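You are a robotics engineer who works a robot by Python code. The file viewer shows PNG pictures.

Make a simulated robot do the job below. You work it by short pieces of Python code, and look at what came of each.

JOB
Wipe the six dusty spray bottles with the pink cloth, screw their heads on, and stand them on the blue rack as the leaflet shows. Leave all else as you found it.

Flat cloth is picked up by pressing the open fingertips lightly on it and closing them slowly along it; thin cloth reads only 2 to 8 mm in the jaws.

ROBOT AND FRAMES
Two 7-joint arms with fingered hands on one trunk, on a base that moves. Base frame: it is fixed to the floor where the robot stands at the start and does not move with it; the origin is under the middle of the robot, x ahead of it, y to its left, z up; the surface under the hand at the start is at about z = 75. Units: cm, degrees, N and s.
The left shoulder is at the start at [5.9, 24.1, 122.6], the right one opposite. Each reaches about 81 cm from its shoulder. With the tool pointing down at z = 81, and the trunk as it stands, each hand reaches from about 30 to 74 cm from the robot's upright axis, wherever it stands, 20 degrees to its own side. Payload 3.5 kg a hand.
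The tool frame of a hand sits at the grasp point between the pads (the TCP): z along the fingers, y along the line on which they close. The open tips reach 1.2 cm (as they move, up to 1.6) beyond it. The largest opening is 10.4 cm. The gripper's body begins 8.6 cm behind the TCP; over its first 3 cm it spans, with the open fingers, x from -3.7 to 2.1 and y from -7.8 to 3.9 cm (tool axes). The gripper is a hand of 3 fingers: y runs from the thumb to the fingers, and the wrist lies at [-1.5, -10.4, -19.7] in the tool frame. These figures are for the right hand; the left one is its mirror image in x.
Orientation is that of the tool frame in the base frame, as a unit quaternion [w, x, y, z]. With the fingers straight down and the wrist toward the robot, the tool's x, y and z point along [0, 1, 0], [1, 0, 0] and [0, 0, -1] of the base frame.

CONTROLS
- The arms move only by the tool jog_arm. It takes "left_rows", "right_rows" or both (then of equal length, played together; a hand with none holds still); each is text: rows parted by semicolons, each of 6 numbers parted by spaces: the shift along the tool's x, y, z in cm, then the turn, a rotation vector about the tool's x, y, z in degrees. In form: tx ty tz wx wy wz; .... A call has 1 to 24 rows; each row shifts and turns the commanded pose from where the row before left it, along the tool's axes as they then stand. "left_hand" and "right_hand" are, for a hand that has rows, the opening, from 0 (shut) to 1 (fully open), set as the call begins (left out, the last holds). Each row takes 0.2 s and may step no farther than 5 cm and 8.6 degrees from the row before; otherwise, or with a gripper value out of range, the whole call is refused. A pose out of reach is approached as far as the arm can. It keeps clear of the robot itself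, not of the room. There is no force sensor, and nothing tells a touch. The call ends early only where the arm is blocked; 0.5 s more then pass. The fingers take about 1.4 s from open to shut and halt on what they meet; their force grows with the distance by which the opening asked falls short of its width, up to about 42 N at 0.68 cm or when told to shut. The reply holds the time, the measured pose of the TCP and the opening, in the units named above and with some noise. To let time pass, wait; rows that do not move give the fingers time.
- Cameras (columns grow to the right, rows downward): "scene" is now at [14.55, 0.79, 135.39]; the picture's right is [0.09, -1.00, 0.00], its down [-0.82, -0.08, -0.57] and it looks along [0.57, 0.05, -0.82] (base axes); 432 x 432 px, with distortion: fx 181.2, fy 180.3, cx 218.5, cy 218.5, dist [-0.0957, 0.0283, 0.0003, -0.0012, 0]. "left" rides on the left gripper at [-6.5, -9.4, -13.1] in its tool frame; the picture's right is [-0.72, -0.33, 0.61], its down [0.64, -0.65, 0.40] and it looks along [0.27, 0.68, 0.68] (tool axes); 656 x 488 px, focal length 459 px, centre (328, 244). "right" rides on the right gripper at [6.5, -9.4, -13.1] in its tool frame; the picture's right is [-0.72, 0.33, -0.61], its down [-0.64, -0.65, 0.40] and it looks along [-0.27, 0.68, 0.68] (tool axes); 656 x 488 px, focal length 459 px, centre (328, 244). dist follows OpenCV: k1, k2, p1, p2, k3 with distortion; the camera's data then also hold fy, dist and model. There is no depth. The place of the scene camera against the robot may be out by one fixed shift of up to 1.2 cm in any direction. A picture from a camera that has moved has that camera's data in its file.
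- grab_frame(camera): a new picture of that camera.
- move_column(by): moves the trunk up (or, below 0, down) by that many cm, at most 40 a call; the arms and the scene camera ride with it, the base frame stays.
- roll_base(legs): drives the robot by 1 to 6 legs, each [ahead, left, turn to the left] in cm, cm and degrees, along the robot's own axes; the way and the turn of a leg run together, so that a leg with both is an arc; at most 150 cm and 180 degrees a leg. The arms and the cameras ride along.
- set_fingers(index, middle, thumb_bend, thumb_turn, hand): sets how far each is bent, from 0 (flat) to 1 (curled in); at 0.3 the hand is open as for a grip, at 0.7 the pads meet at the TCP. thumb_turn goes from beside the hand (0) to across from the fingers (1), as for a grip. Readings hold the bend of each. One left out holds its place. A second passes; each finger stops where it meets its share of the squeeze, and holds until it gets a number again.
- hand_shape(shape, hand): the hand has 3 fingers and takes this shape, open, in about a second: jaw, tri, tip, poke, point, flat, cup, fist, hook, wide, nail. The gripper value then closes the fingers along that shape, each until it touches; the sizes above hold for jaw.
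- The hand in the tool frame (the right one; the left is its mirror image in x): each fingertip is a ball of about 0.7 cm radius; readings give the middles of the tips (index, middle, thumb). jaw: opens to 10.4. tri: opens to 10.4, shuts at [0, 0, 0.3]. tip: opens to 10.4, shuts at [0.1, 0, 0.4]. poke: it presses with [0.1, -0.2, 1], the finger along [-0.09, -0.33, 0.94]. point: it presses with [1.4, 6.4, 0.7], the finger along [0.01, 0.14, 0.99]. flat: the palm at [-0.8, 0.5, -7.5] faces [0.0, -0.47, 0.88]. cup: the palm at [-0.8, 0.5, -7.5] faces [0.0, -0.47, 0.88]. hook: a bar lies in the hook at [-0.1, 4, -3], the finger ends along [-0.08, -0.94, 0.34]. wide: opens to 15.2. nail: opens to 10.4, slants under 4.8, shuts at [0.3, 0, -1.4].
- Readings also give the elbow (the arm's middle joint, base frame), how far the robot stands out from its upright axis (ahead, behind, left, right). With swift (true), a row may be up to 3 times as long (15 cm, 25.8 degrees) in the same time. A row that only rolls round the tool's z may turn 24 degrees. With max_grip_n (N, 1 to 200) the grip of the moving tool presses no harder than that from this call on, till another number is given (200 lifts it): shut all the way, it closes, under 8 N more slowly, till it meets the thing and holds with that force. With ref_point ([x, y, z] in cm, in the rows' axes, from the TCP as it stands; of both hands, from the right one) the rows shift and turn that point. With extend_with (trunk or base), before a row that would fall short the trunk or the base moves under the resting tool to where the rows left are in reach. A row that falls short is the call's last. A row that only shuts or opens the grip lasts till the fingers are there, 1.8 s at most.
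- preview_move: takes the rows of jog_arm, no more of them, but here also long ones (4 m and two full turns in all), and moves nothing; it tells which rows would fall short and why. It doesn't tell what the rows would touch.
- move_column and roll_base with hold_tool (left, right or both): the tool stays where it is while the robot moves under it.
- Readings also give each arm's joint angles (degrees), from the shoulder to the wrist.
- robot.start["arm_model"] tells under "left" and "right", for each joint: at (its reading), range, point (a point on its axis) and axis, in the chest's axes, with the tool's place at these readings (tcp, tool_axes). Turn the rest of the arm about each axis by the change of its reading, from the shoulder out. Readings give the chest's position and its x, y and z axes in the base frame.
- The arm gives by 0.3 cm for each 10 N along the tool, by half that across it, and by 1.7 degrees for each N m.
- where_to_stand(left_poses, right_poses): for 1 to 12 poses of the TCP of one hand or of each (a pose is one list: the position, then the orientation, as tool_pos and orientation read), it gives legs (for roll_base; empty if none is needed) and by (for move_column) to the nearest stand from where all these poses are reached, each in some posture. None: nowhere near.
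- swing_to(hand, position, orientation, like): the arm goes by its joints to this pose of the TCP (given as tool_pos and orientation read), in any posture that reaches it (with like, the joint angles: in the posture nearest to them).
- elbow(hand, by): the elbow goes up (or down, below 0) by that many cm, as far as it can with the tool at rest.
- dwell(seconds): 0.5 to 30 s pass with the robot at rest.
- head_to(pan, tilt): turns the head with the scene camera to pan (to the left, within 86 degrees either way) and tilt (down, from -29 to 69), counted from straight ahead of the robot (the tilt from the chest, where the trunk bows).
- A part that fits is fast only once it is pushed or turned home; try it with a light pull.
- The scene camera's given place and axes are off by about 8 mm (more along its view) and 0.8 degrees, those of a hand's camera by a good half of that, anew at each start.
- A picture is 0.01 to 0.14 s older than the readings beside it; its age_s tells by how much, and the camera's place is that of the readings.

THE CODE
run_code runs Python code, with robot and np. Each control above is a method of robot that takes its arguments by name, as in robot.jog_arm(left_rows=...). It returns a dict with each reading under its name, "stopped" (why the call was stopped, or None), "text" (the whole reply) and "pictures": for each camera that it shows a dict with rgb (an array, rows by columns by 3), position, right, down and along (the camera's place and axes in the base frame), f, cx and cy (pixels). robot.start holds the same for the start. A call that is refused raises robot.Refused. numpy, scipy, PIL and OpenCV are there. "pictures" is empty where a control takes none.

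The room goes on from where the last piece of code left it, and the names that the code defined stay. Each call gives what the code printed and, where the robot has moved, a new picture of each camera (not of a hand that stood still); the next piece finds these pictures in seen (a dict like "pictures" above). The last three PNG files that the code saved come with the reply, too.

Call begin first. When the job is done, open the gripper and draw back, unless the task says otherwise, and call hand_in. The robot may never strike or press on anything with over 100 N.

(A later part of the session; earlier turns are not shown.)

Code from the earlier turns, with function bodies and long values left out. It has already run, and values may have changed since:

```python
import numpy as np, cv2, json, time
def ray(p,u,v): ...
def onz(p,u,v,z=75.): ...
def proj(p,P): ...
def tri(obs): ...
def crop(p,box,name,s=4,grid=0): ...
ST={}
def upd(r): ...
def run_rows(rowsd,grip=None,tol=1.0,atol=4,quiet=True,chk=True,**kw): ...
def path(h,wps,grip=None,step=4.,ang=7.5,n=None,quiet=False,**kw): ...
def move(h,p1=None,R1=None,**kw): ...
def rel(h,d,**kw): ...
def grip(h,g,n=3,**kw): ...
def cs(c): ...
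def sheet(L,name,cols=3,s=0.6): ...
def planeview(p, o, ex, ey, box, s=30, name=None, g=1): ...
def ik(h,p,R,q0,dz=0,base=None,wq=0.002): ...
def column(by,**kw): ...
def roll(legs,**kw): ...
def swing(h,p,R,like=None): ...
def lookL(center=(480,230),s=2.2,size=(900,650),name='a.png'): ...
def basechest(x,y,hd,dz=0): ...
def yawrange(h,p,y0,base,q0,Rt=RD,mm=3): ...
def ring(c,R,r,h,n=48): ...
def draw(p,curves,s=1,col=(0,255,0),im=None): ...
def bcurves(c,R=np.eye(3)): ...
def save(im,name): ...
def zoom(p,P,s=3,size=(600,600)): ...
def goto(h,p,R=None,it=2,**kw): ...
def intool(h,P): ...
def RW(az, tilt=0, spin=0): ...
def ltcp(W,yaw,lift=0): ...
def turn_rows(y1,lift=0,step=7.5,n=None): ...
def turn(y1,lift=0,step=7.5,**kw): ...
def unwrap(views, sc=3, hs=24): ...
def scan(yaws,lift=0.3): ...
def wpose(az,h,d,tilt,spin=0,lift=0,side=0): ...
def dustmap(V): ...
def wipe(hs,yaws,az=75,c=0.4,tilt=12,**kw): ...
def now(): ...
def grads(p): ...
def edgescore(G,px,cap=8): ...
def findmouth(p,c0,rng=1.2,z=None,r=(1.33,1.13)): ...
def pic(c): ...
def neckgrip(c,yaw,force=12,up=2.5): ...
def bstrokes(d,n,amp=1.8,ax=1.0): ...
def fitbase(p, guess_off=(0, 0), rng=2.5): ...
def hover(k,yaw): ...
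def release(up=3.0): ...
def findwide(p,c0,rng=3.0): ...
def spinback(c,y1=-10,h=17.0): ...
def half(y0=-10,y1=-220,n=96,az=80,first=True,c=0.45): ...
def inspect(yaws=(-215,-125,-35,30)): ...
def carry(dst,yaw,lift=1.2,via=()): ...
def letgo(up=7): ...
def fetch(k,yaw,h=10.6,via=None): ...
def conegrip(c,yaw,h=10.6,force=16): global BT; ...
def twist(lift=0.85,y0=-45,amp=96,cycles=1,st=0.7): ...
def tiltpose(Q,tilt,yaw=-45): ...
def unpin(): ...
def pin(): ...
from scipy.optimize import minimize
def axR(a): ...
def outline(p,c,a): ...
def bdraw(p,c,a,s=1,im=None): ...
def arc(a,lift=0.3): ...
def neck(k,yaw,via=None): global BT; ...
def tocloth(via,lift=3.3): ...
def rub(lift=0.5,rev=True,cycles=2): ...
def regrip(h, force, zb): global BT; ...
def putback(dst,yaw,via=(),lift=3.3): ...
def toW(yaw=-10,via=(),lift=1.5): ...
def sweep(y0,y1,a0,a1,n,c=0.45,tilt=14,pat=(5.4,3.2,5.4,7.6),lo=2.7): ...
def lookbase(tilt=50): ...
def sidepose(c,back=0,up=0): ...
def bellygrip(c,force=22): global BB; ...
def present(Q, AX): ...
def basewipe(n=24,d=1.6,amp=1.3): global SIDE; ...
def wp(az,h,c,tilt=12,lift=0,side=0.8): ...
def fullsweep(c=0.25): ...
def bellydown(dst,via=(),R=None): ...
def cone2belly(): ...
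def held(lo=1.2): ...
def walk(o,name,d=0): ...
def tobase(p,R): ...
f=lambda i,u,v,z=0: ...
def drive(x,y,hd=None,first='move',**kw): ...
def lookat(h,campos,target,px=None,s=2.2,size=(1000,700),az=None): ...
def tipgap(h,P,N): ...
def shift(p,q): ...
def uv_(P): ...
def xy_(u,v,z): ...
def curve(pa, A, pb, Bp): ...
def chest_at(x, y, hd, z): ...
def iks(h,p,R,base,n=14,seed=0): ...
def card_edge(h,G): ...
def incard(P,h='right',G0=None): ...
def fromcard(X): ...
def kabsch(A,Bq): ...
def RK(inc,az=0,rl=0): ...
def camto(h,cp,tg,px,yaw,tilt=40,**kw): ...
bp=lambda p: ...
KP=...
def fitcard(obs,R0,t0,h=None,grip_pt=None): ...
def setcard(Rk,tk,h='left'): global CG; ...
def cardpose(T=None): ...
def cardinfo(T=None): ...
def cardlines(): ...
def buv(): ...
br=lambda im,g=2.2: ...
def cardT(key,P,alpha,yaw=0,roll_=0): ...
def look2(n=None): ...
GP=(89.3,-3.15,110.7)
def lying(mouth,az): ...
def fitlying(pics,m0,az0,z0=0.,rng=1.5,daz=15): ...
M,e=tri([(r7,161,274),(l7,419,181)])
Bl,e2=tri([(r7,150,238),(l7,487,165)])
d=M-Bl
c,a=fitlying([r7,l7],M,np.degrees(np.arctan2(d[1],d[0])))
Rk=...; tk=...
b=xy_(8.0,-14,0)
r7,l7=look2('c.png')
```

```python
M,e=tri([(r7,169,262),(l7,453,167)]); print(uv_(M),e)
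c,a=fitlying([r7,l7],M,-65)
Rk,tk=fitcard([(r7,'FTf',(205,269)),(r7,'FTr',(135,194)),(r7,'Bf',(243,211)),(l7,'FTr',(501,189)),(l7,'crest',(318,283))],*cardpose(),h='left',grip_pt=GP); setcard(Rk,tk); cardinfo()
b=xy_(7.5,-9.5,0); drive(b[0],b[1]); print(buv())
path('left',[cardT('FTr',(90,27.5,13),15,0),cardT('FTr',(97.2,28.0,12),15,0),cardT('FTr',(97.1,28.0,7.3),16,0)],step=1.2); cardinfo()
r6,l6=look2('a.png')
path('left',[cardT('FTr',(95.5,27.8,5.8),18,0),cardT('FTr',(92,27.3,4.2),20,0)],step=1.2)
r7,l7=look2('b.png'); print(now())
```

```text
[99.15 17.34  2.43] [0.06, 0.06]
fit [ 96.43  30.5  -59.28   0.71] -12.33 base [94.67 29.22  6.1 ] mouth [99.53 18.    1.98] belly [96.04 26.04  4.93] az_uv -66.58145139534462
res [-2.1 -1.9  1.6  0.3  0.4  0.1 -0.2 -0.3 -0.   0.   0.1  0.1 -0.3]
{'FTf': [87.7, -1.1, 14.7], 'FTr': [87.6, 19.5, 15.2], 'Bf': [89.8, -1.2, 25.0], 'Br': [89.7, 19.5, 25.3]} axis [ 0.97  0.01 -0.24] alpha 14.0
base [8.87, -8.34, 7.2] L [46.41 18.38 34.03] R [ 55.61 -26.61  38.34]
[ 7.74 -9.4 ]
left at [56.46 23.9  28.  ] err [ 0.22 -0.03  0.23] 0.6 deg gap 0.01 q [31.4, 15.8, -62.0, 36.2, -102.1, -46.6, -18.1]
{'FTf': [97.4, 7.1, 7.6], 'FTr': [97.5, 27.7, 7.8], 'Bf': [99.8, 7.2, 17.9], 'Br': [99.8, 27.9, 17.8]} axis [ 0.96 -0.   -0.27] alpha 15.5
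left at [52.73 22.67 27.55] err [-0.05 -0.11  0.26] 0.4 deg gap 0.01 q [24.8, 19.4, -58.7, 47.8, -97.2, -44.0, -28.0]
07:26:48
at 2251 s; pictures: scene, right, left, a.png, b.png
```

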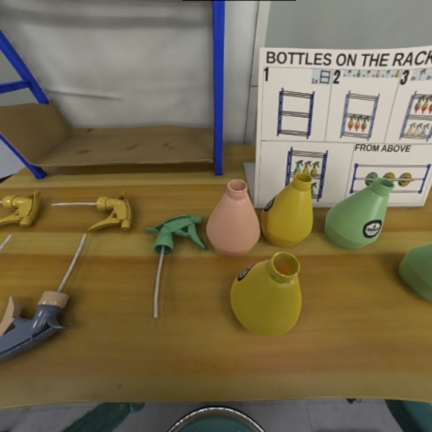

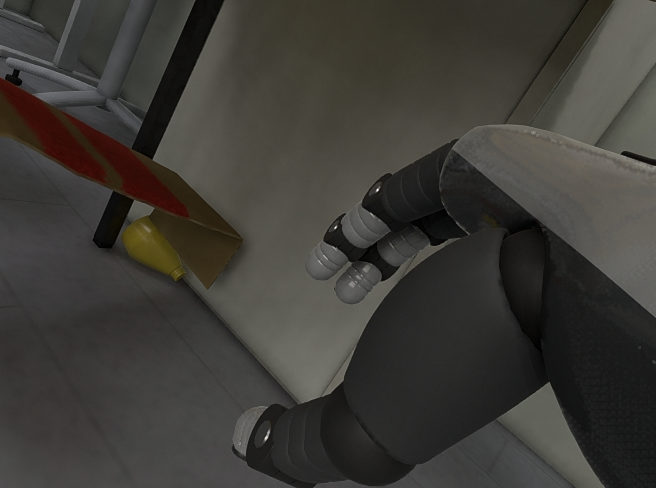

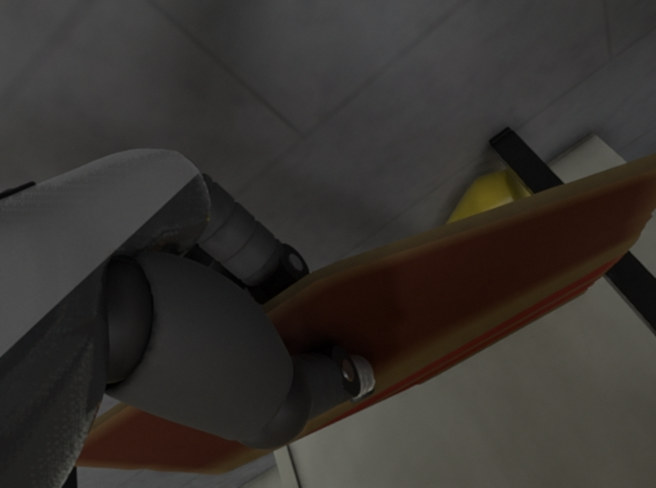

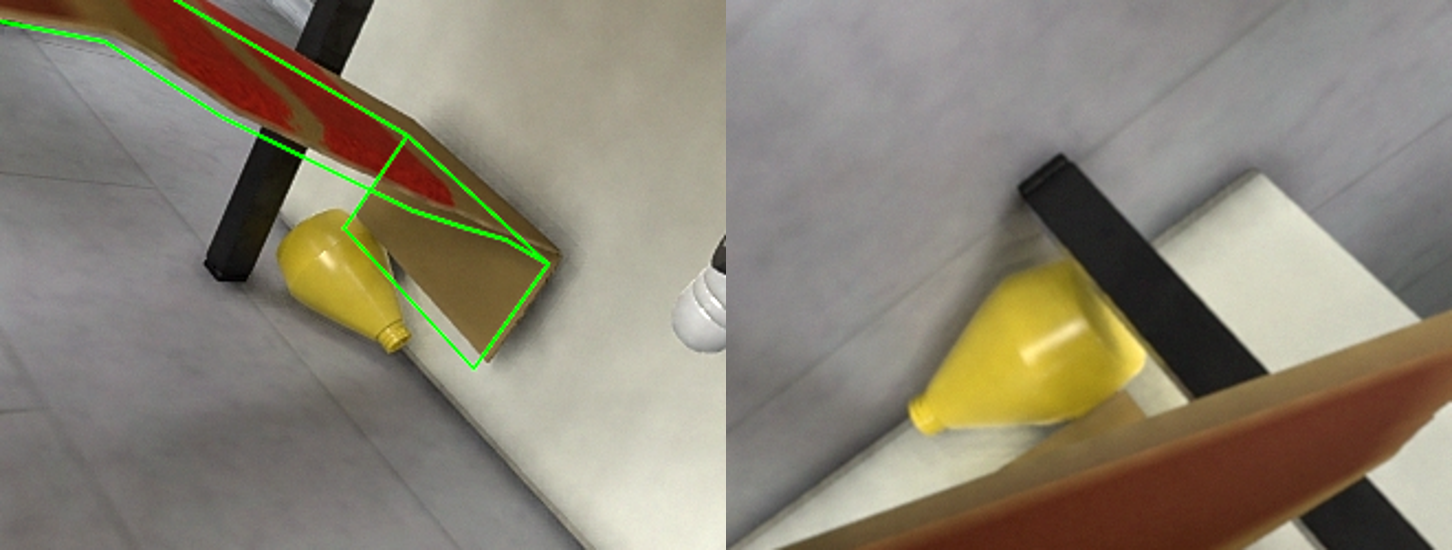

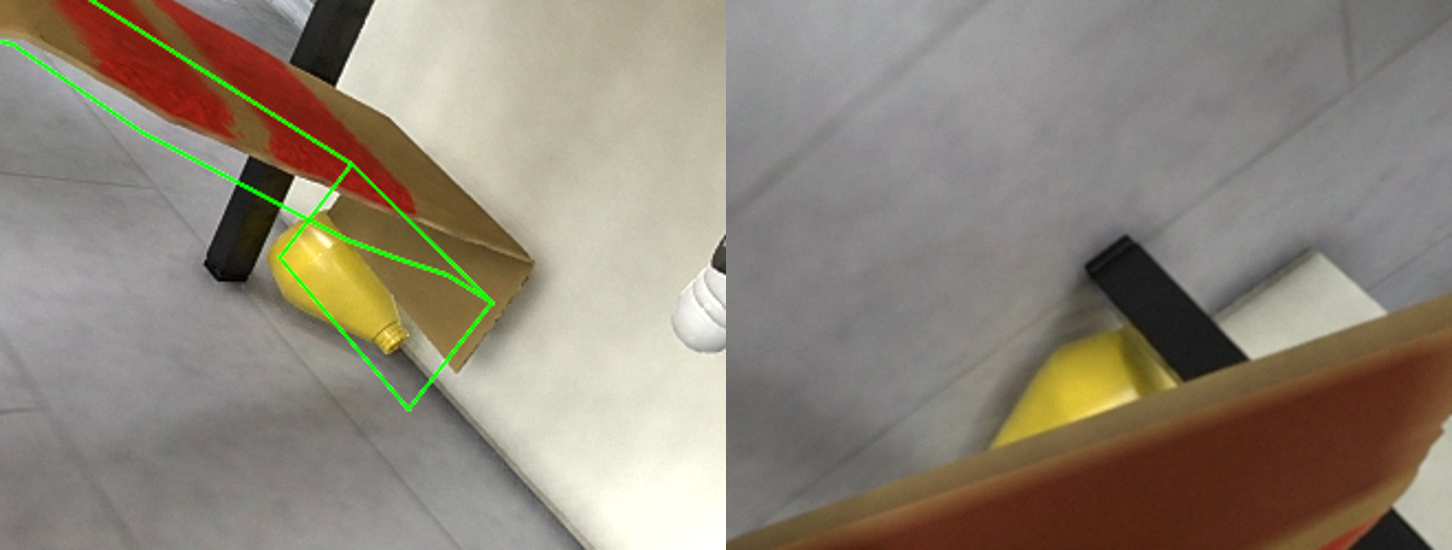

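```python
path('left',[cardT('FTr',(89,26.3,4.0),20.5,0)],step=1.2)
r6,l6=look2('a.png')
path('left',[cardT('FTr',(85,24.8,4.0),21,0)],step=1.2)
r7,l7=look2('b.png'); print(now())
```

```text
left at [50.26 21.22 27.58] err [ 0.13 -0.21  0.17] 0.2 deg gap 0.01 q [21.0, 19.8, -58.4, 51.4, -96.4, -45.7, -30.9]
left at [46.61 19.46 27.89] err [0.05 0.   0.16] 0.2 deg gap 0.01 q [16.4, 19.8, -58.5, 55.0, -96.3, -48.7, -33.5]
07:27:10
at 2255 s; pictures: scene, left, a.png, b.png
```

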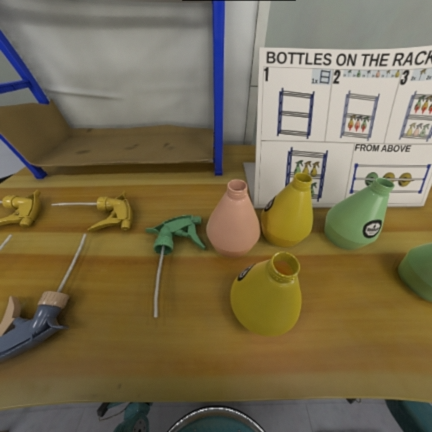

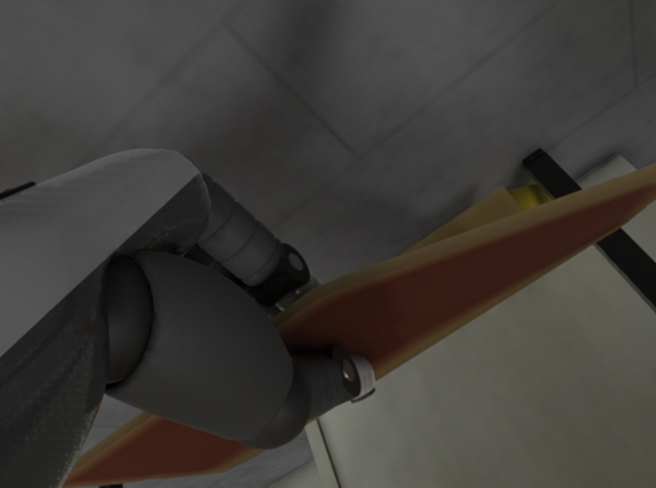

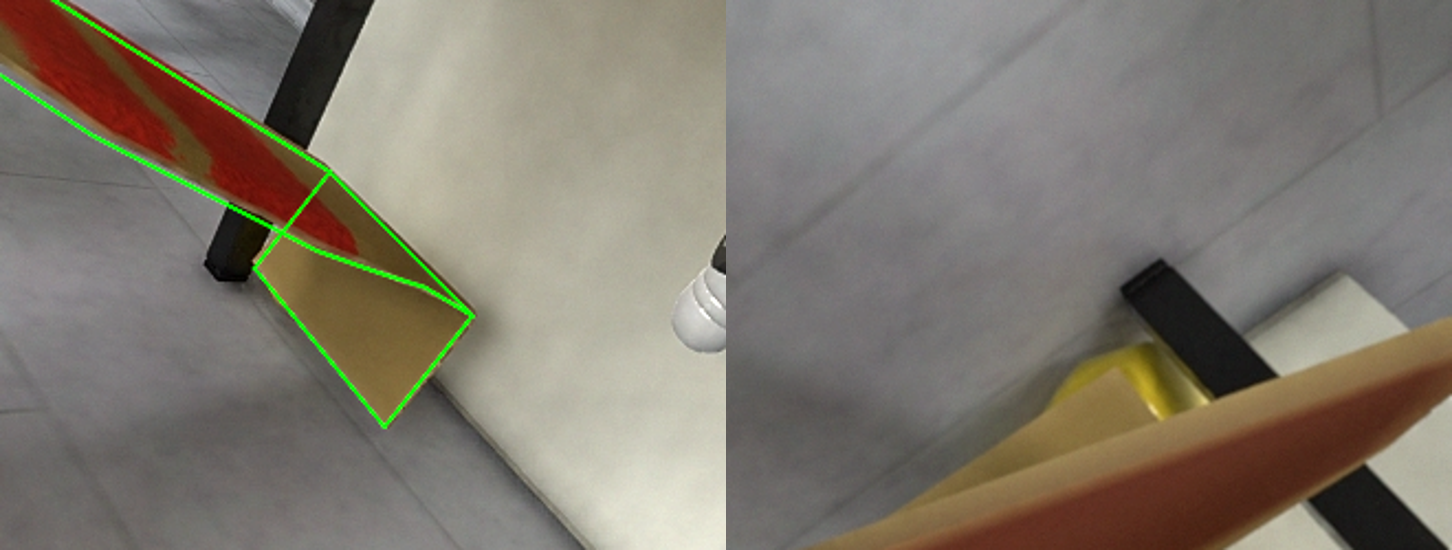

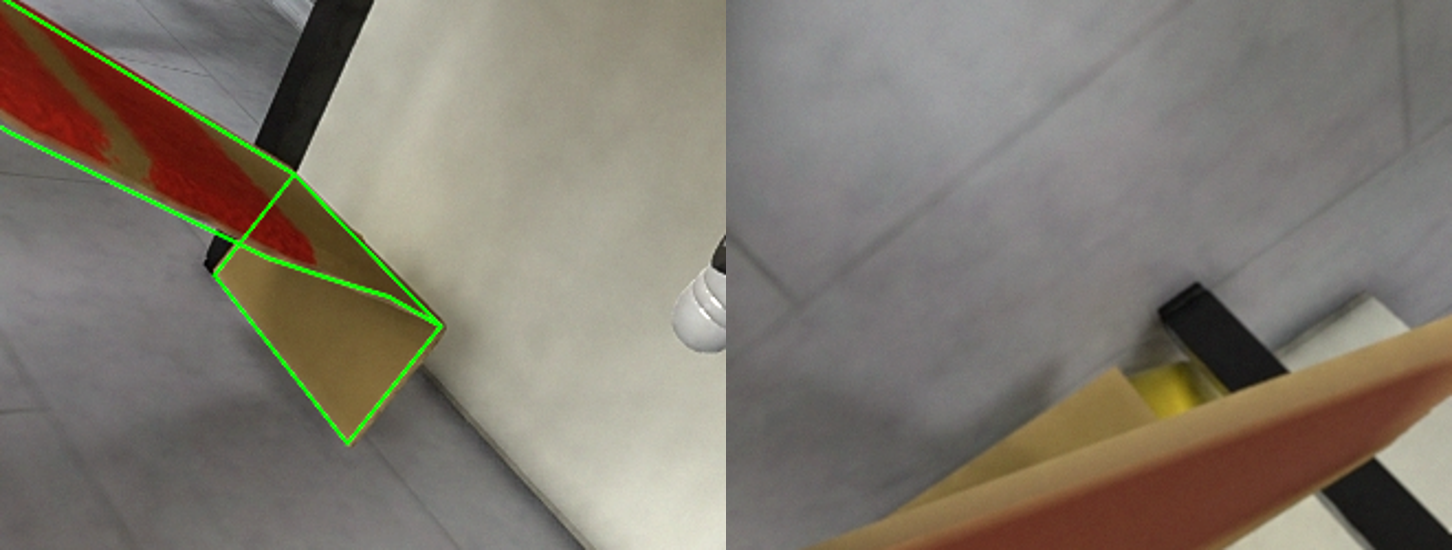

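```python
path('left',[cardT('FTr',(86,24,19),12,0)],step=2)
r7,l7=look2('b.png')
c,a=fitlying([r7,l7],xy_(99,17.5,0),-54,z0=0.6)
sheet([np.array(crop(br(bdraw(r7,c,a)),(60,180,260,320),None,s=3.5)),np.array(crop(br(bdraw(l7,c,a)),(380,30,580,200),None,s=3.5))],'a.png',cols=2,s=1)
```

```text
left at [44.54 18.48 37.01] err [0.13 0.1  0.26] 0.3 deg gap 0.01 q [6.0, 28.2, -55.9, 79.4, -97.0, -56.7, -44.4]
fit [ 96.2   30.41 -52.42  -0.29] -11.85 base [93.12 28.5   5.69] mouth [99.28 17.94  1.58] belly [94.86 25.51  4.53] az_uv -59.71744189302751
at 2257 s; pictures: scene, left, b.png, a.png
```

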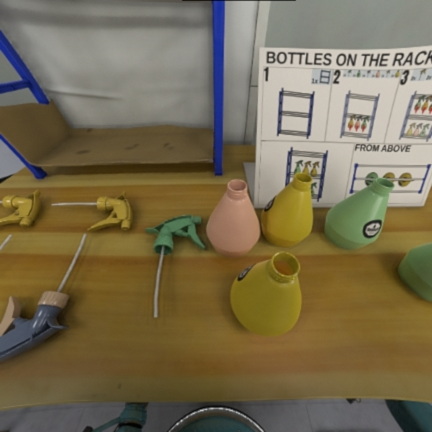

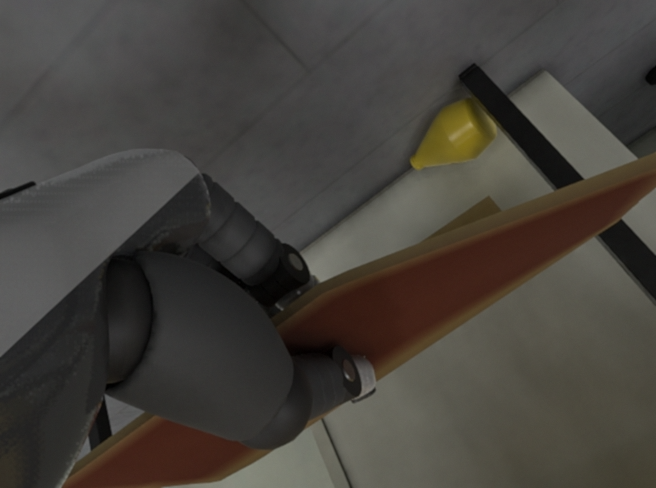

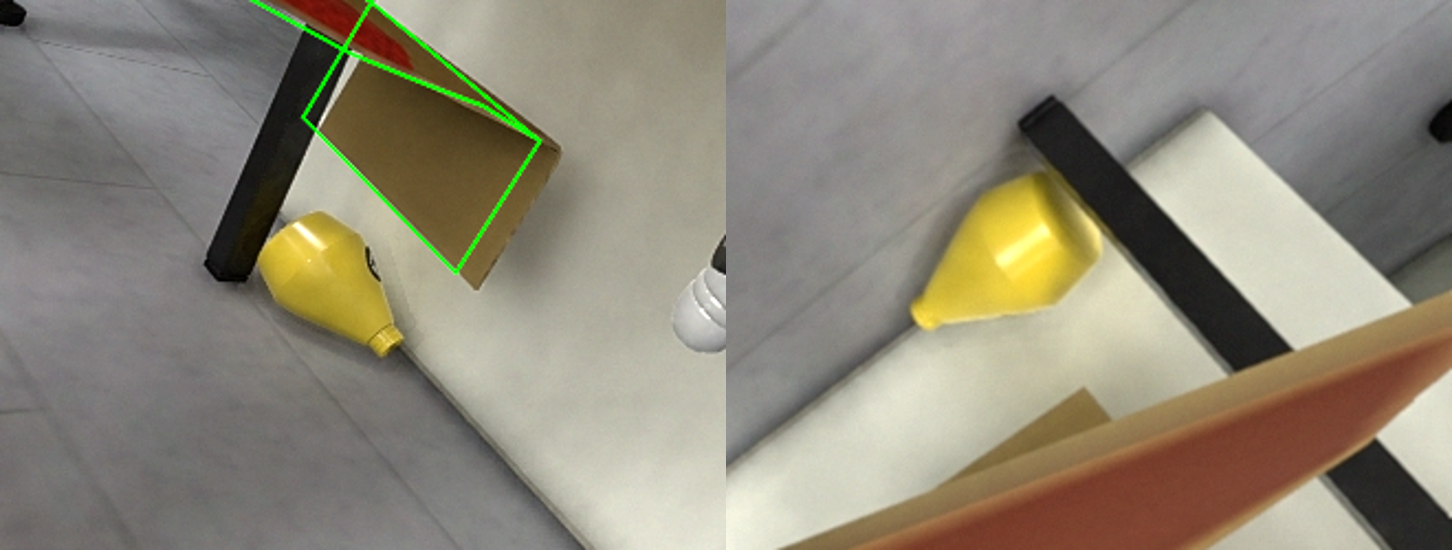

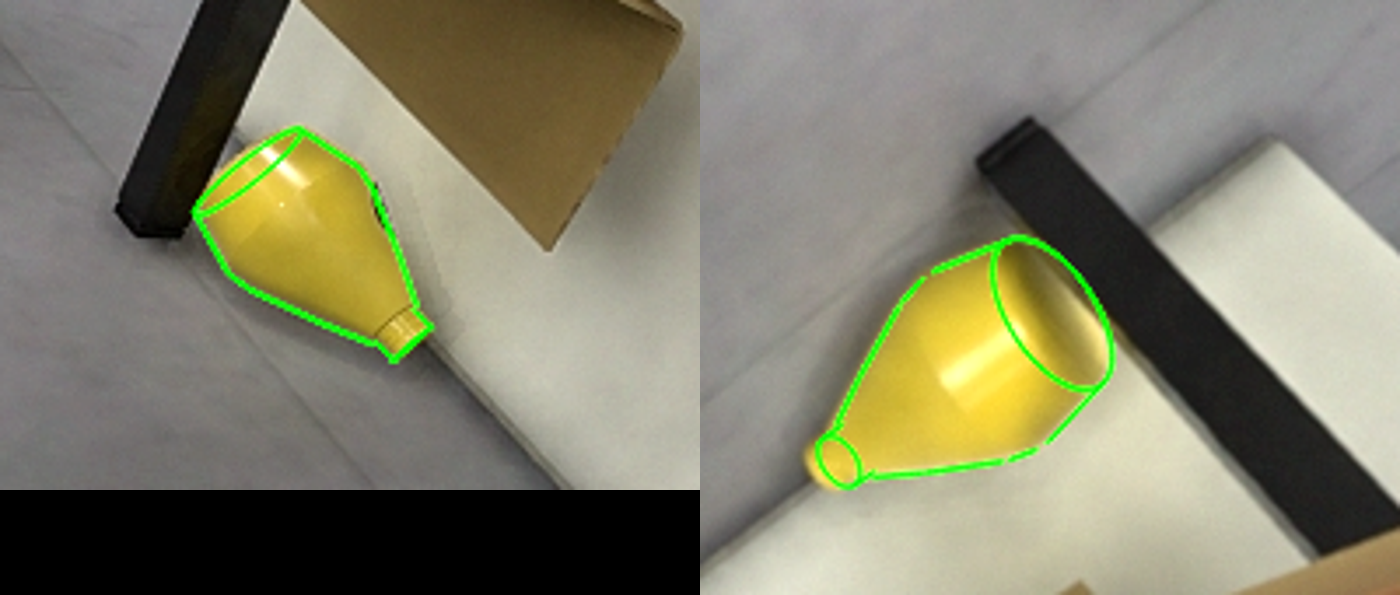

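```python
Rk,tk=fitcard([(r7,'FTf',(216,252)),(r7,'FTr',(143,179)),(r7,'Bf',(255,188)),(l7,'FTr',(490,197)),(l7,'crest',(316,285))],*cardpose(),h='left',grip_pt=GP); setcard(Rk,tk); cardinfo()
path('left',[cardT('FTr',(90,27.8,13),15,0),cardT('FTr',(97.2,28.3,12),15,0),cardT('FTr',(97.1,28.3,7.0),16,0,-4),cardT('FTr',(96.6,28.3,4.8),18,0,-8)],step=1.2); cardinfo()
r6,l6=look2('a.png')
path('left',[cardT('FTr',(93,27.0,3.0),21,0,-8),cardT('FTr',(86,22,3.5),21,0,-6),cardT('FTr',(83,19,18),13,0)],step=2.5)
r7,l7=look2('b.png'); print(now())
```

```text
res [-0.8 -3.2  2.2  0.9 -0.6  0.2 -0.   0.  -0.   0.   0.7 -0.3 -0.5]
{'FTf': [86.6, 1.9, 19.1], 'FTr': [87.0, 22.5, 18.9], 'Bf': [88.3, 2.1, 29.6], 'Br': [88.6, 22.8, 29.0]} axis [ 0.98 -0.02 -0.2 ] alpha 11.7
left at [56.16 25.96 28.5 ] err [ 0.05 -0.15  0.18] 0.2 deg gap 0.01 q [28.5, 22.0, -58.1, 47.7, -97.8, -40.8, -18.5]
{'FTf': [97.4, 7.6, 7.4], 'FTr': [96.7, 28.0, 5.0], 'Bf': [100.2, 9.1, 17.6], 'Br': [99.4, 29.6, 14.8]} axis [ 0.95 -0.   -0.31] alpha 18.0
Traceback (most recent call last):
  File "code199", line 4, in <module>
    path('left',[cardT('FTr',(93,27.0,3.0),21,0,-8),cardT('FTr',(86,22,3.5),21,0,-6),cardT('FTr',(83,19,18),13,0)],step=2.5)
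    ~~~~^^^^^^^^^^^^^^^^^^^^^^^^^^^^^^^^^^^^^^^^^^^^^^^^^^^^^^^^^^^^^^^^^^^^^^^^^^^^^^^^^^^^^^^^^^^^^^^^^^^^^^^^^^^^^^^^^^^^
Short: chunk 0: left hand would fall short: row 11 (row 11: the arm would meet the robot's body; short by 1.4 cm and 1.0 degrees; no clear posture reaches the last pose from here; it does with the base -7.1 cm ahead and 7.1 to the left; it does with the tool turned by [4.0, -10.0, -10.0] degrees about the base axes; with extend_with the robot looks for a place from which the rows are in reach)
left fingertips at the last pose, as now bent (base frame): [[42.0, 14.1, 36.8], [42.2, 12.3, 36.7], [41.6, 13.5, 37.9]]
at 2261 s; pictures: scene, left, a.png
```

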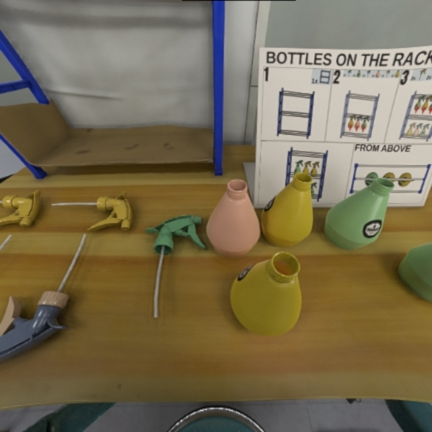

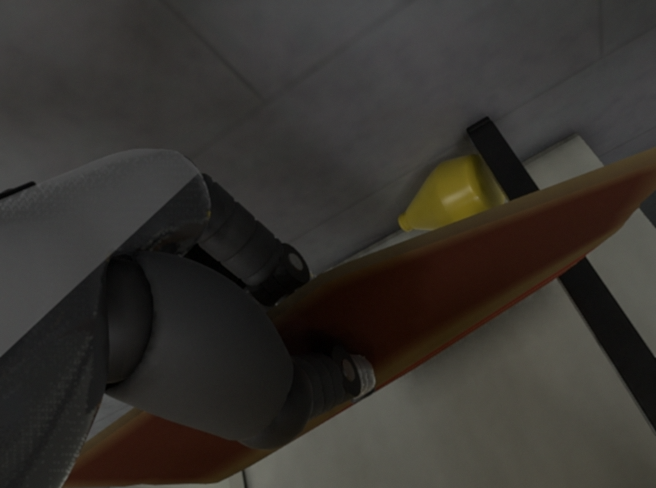

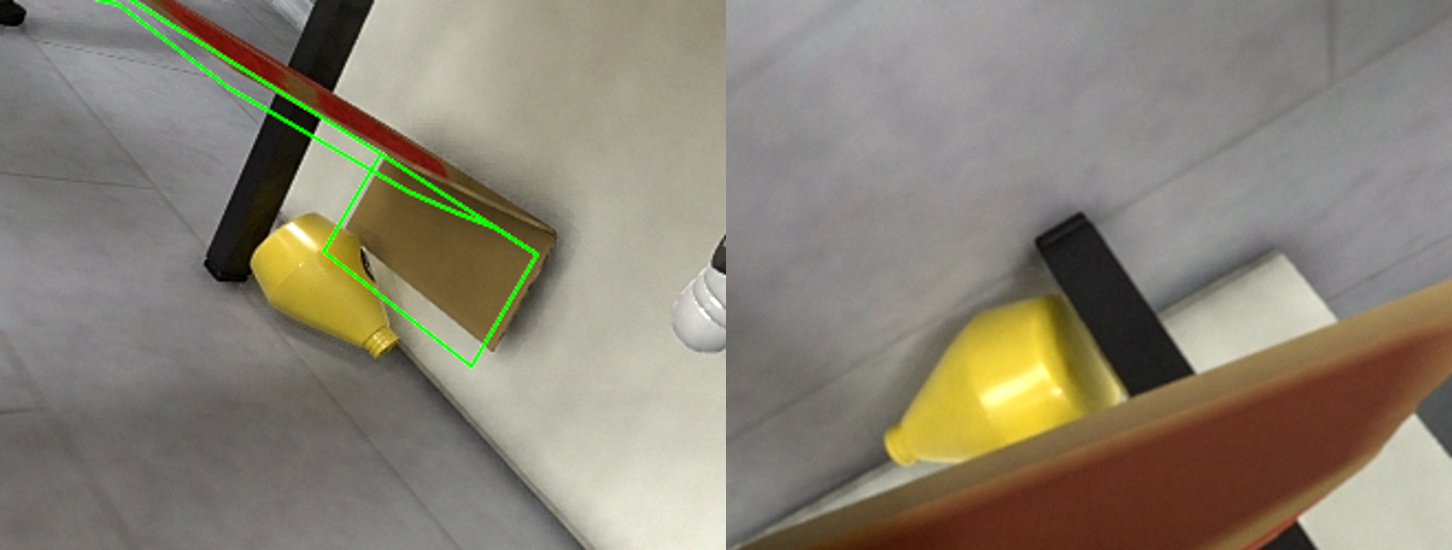

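```python
path('left',[cardT('FTr',(95.5,28.0,3.0),21,0,-8)],step=1.2)
r6,l6=look2('a.png')
path('left',[cardT('FTr',(93,27.0,2.0),22,0,-8),cardT('FTr',(87,23,3.5),21,0,-6),cardT('FTr',(87,23,18),13,0)],step=2.5)
r7,l7=look2('b.png'); print(now())
```

```text
left at [56.35 25.81 28.48] err [ 0.02 -0.03  0.02] 0.1 deg gap 0.01 q [26.8, 23.3, -54.8, 53.3, -92.5, -36.5, -26.4]
left at [45.13 18.   36.87] err [-0.1   0.04  0.11] 0.3 deg gap 0.01 q [5.5, 26.6, -53.8, 80.2, -95.4, -55.1, -48.6]
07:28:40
at 2265 s; pictures: scene, left, a.png, b.png
```

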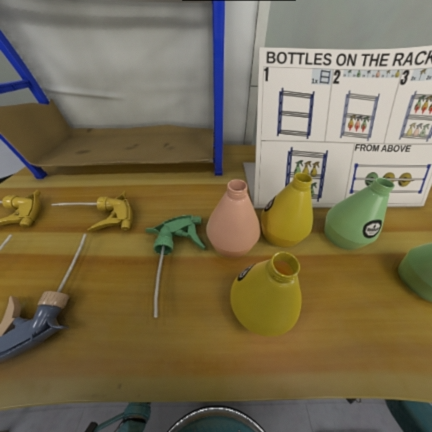

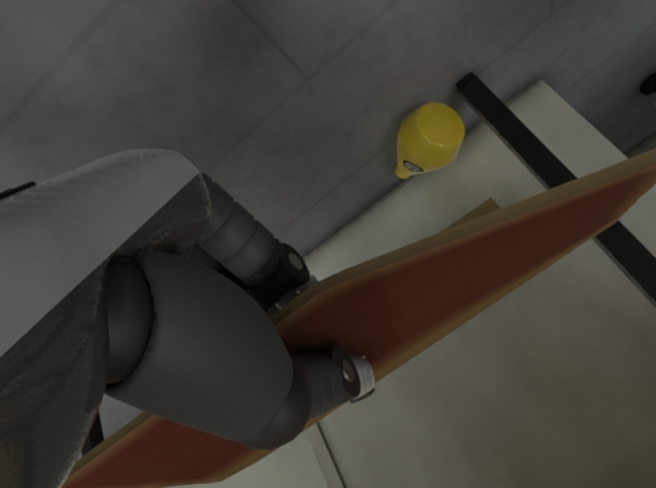

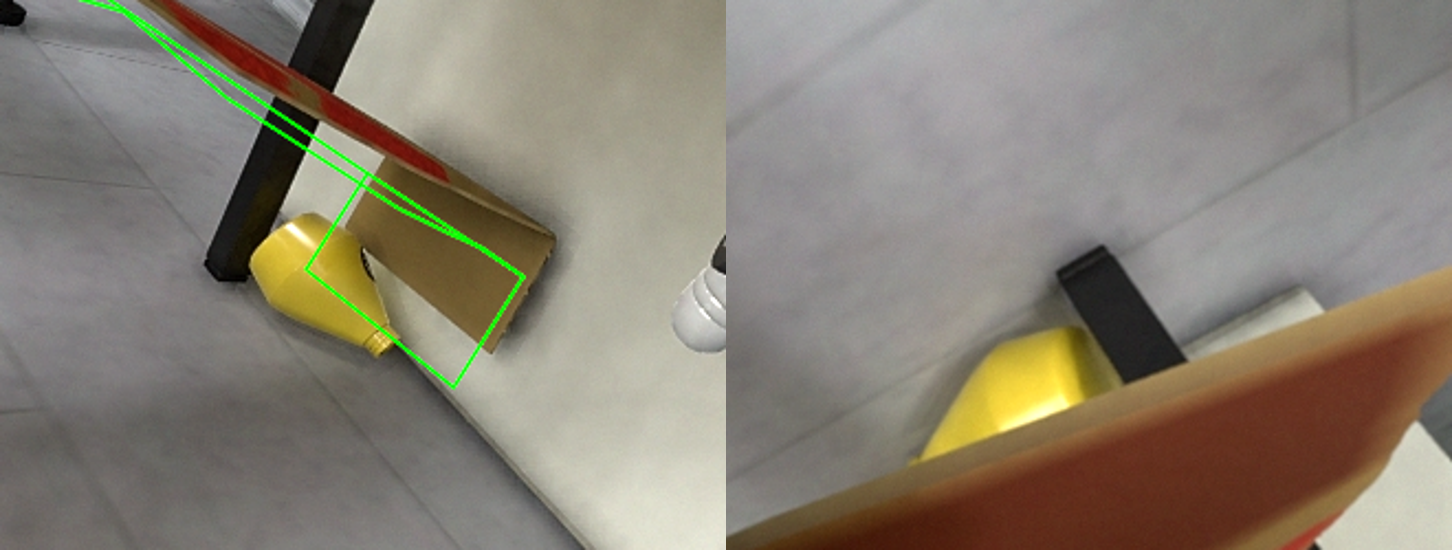

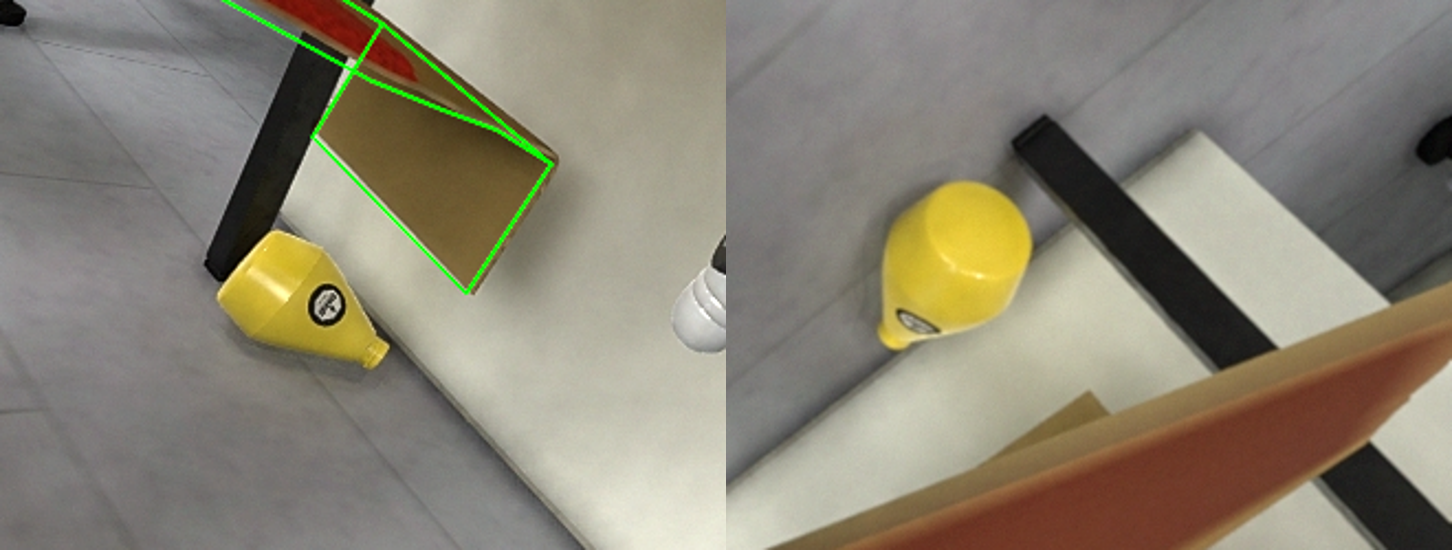

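```python
M,e=tri([(r7,173,281),(l7,402,175)]); Bs,e2=tri([(r7,111,240),(l7,441,124)]); print(uv_(M),e,uv_(Bs),e2)
d=M-Bs; c,a=fitlying([r7,l7],M,np.degrees(np.arctan2(d[1],d[0])),z0=0.4)
sheet([np.array(crop(br(bdraw(r7,c,a)),(60,180,260,320),None,s=3.5)),np.array(crop(br(bdraw(l7,c,a)),(340,50,540,200),None,s=3.5))],'a.png',cols=2,s=1)
```

```text
[95.94 15.42  2.69] [0.11, 0.11] [86.71 23.97  5.66] [0.09, 0.09]
fit [ 93.02  28.27 -29.85   0.41] -12.28 base [86.11 23.61  6.2 ] mouth [95.86 16.22  2.08] belly [88.87 21.52  5.03] az_uv -37.15205154570335
at 2265 s; pictures: a.png
```

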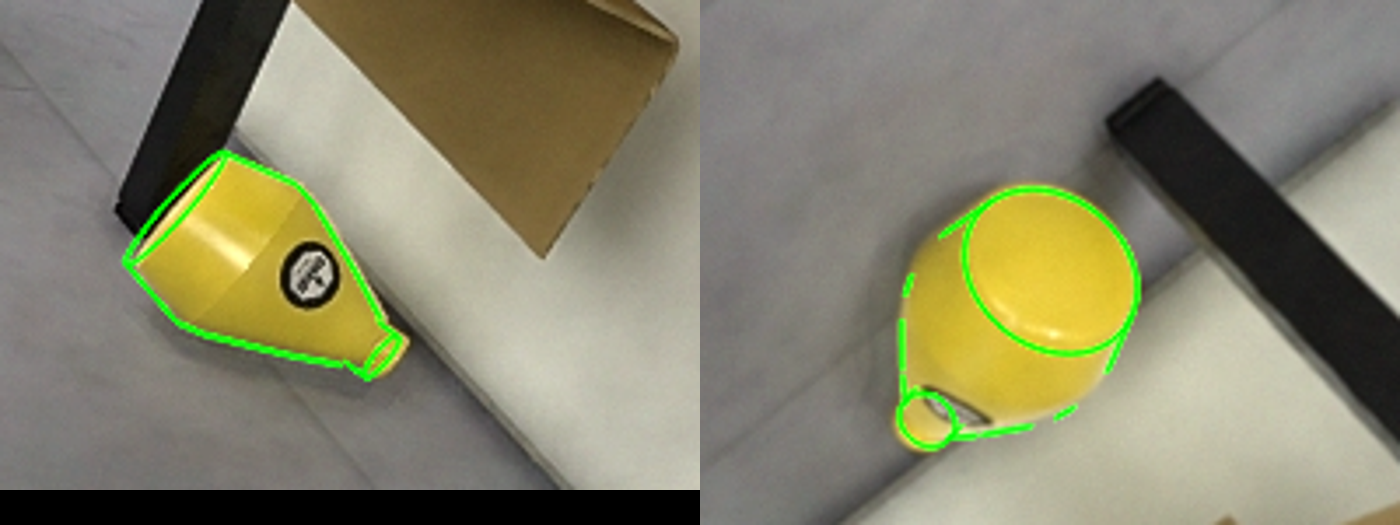

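```python
path('left',[cardT('FTr',(92,28,13),15,0),cardT('FTr',(96.4,28,9),17,0),cardT('FTr',(96.0,28,1.0),21.5,0)],step=1.3)
r6,l6=look2('a.png')
path('left',[cardT('FTr',(93,28,0.3),23.5,0),cardT('FTr',(86,28,0.3),25,0)],step=1.2)
r7,l7=look2('b.png'); print(now())
```

```text
left at [56.62 24.24 25.66] err [-0.09 -0.23  0.22] 0.5 deg gap 0.01 q [33.2, 13.4, -60.4, 31.1, -101.0, -40.5, -19.4]
left at [48.45 23.34 27.06] err [ 0.11 -0.06  0.13] 0.2 deg gap 0.01 q [17.1, 23.4, -53.5, 58.0, -91.8, -40.4, -38.2]
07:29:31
at 2274 s; pictures: scene, left, a.png, b.png
```

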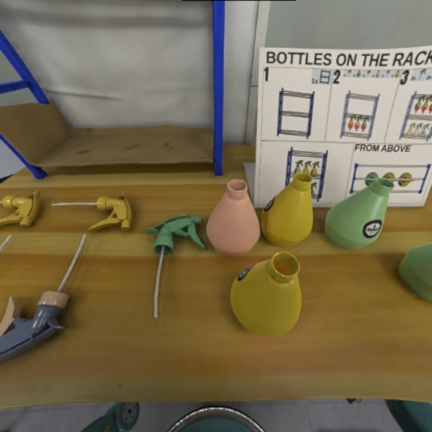

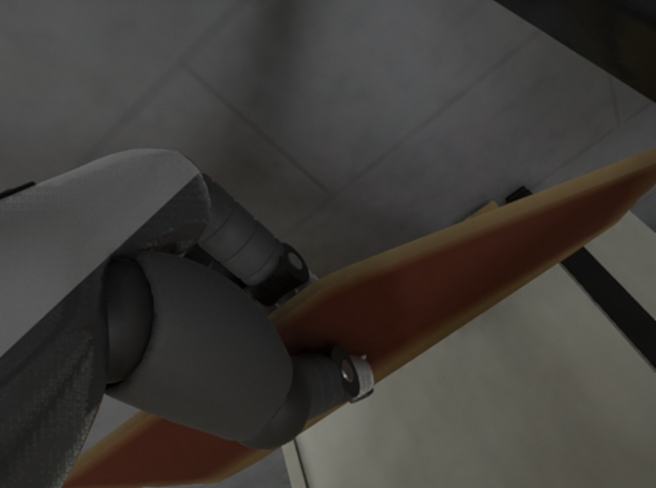

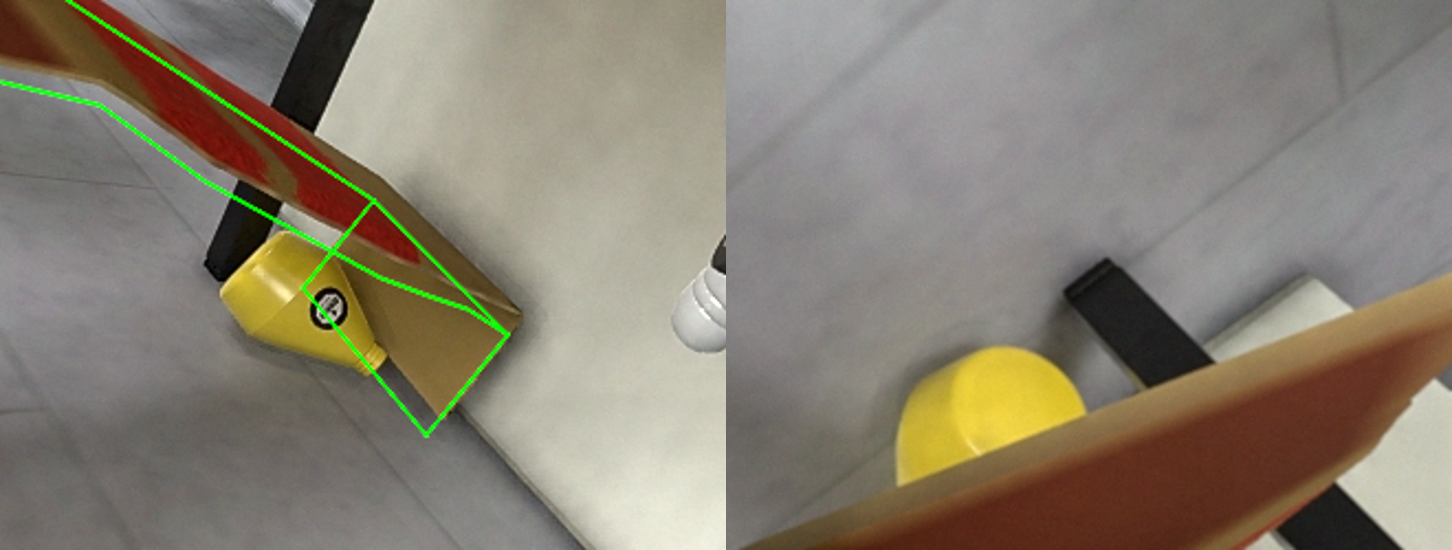

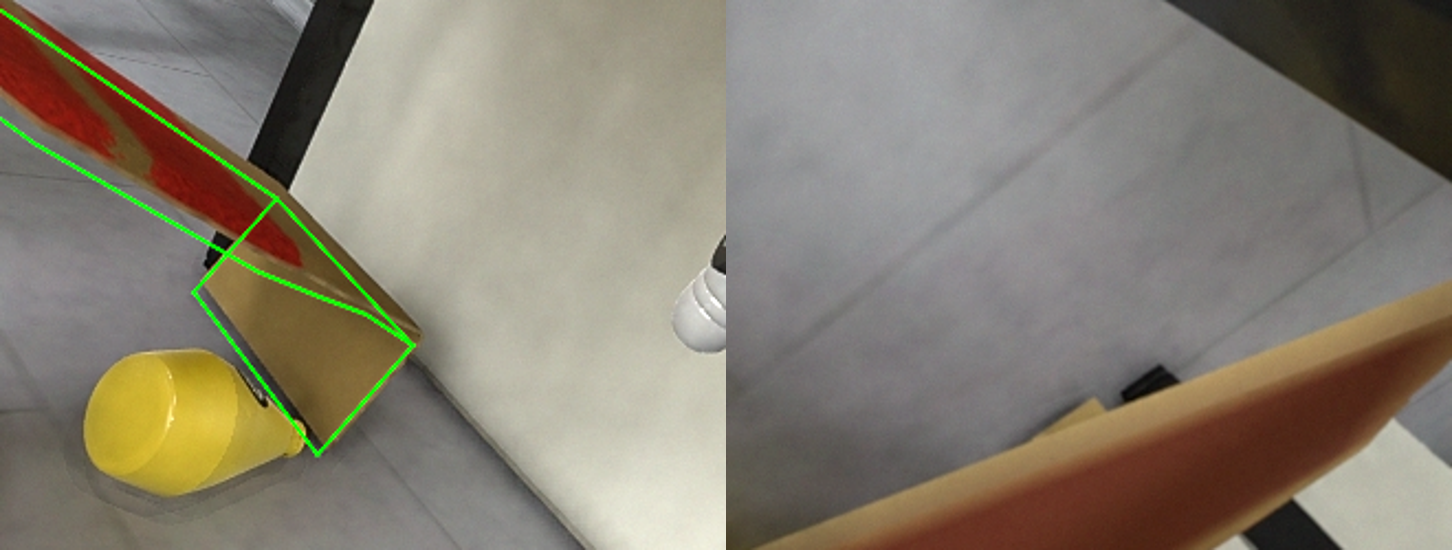

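```python
def blob(p,zb=4.3,roi=None):
    im=p['rgb'].astype(float); r_,g_,b_=im[...,0],im[...,1],im[...,2]
    m=((b_<0.36*g_)&(g_>0.78*r_)&(g_<1.02*r_)&(r_>35)).astype(np.uint8)
    m=cv2.morphologyEx(m,cv2.MORPH_OPEN,np.ones((3,3),np.uint8)); m=cv2.morphologyEx(m,cv2.MORPH_CLOSE,np.ones((9,9),np.uint8))
    n,lab,stt,cen=cv2.connectedComponentsWithStats(m); out=[]
    for i in range(1,n):
        o,d=ray(p,*cen[i])
        if stt[i,4]>60 and d[2]<-0.1: out.append((int(stt[i,4]),uv_(onz(p,*cen[i],zb)).round(1),cen[i].round(0)))
    return sorted(out,key=lambda t:-t[0])
print(blob(r7)[:2])
path('left',[cardT('FTr',(87.5,28,2.5),23,0)],step=1.5)
roll([[0,-8,0]]); cardinfo(); p,R=cardpose(); P=uv_(p@KP['FTr']+R)
path('left',[cardT('FTr',(P[0],P[1],0.0),25,0)],step=1.5)
roll([[-14,0,0]]); cardinfo()
r7=cs('right'); l7=pic('left'); print(blob(r7)[:2]); sheet([br(r7['rgb']),br(l7['rgb'])],'a.png',cols=2,s=1); print(now())
```

```text
[(3544, array([73.9,  7.8,  4.3]), array([ 76., 310.])), (126, array([81. ,  5.6,  4.3]), array([131., 316.]))]
left at [48.95 23.38 28.08] err [ 0.03 -0.1   0.19] 0.2 deg gap 0.01 q [16.7, 24.0, -53.4, 59.8, -92.3, -41.6, -38.3]
base [9.44, -16.21, 7.2] L [49.99 15.6  27.86] R [ 56.62 -34.37  38.49]
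{'FTf': [87.2, -0.8, 2.0], 'FTr': [87.4, 19.8, 2.2], 'Bf': [91.0, -0.8, 11.9], 'Br': [91.1, 19.9, 11.8]} axis [ 0.92 -0.01 -0.4 ] alpha 23.4
left at [50.75 15.46 26.83] err [-0.06  0.03  0.2 ] 0.4 deg gap 0.01 q [18.7, 22.0, -53.2, 56.1, -91.4, -39.6, -38.4]
base [-4.23, -17.61, 7.0] L [36.64 13.71 26.67] R [ 42.64 -36.13  38.4 ]
{'FTf': [73.0, -0.6, -0.3], 'FTr': [73.0, 20.0, -0.1], 'Bf': [77.1, -0.5, 9.5], 'Br': [77.0, 20.2, 9.4]} axis [ 0.9   0.01 -0.43] alpha 25.2
[(3127, array([ 69. , -10.7,   4.3]), array([174., 352.]))]
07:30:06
at 2283 s; pictures: scene, right, left, a.png
```

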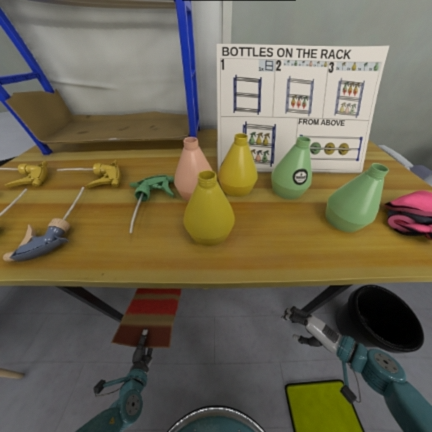

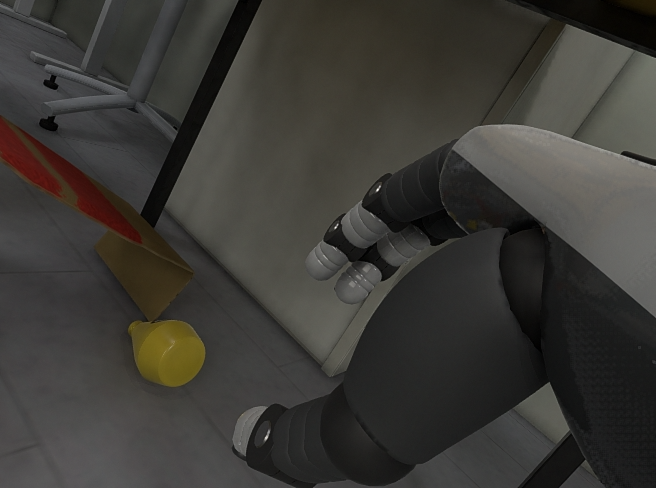

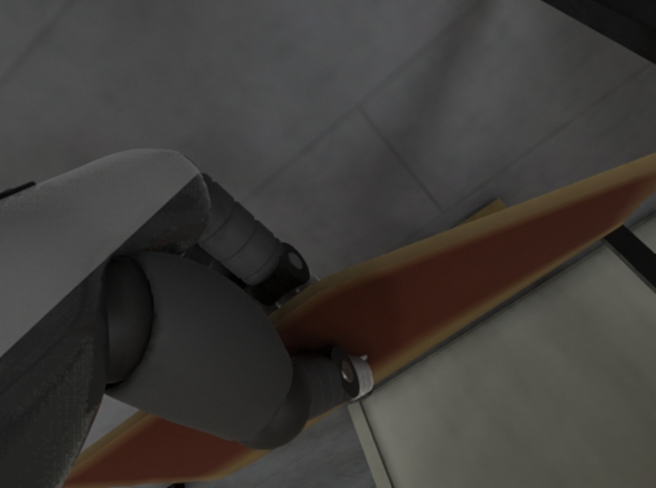

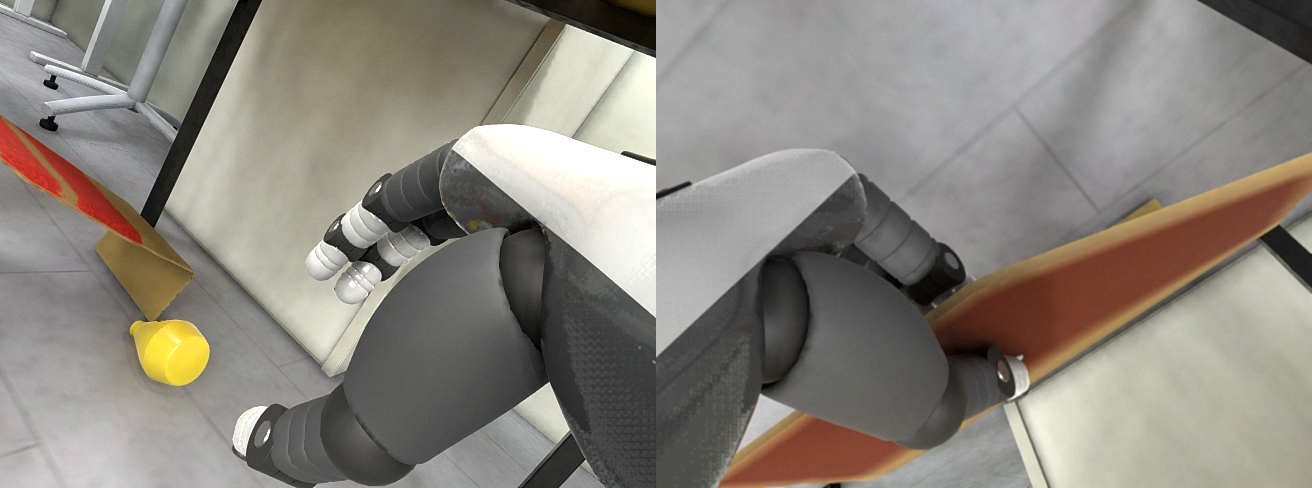

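```python
path('left',[cardT('FTr',(76,20,15),15,0)],step=2)
for i in range(4):
    upd(robot.dwell(seconds=2)); r7=pic('right'); print(blob(r7)[:1])
l7=pic('left'); sheet([br(r7['rgb']),br(l7['rgb'])],'a.png',cols=2,s=1); print(now())
```

```text
left at [35.52 13.59 35.07] err [ 0.15 -0.09 -0.07] 0.5 deg gap 0.01 q [9.4, 30.3, -50.4, 77.6, -92.1, -47.7, -45.4]
[(3121, array([ 68.3, -10.8,   4.3]), array([170., 353.]))]
[(3063, array([ 68.3, -10.8,   4.3]), array([170., 353.]))]
[(3034, array([ 68.3, -10.8,   4.3]), array([170., 354.]))]
[(3069, array([ 68.3, -10.8,   4.3]), array([170., 353.]))]
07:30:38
at 2293 s; pictures: scene, left, a.png
```

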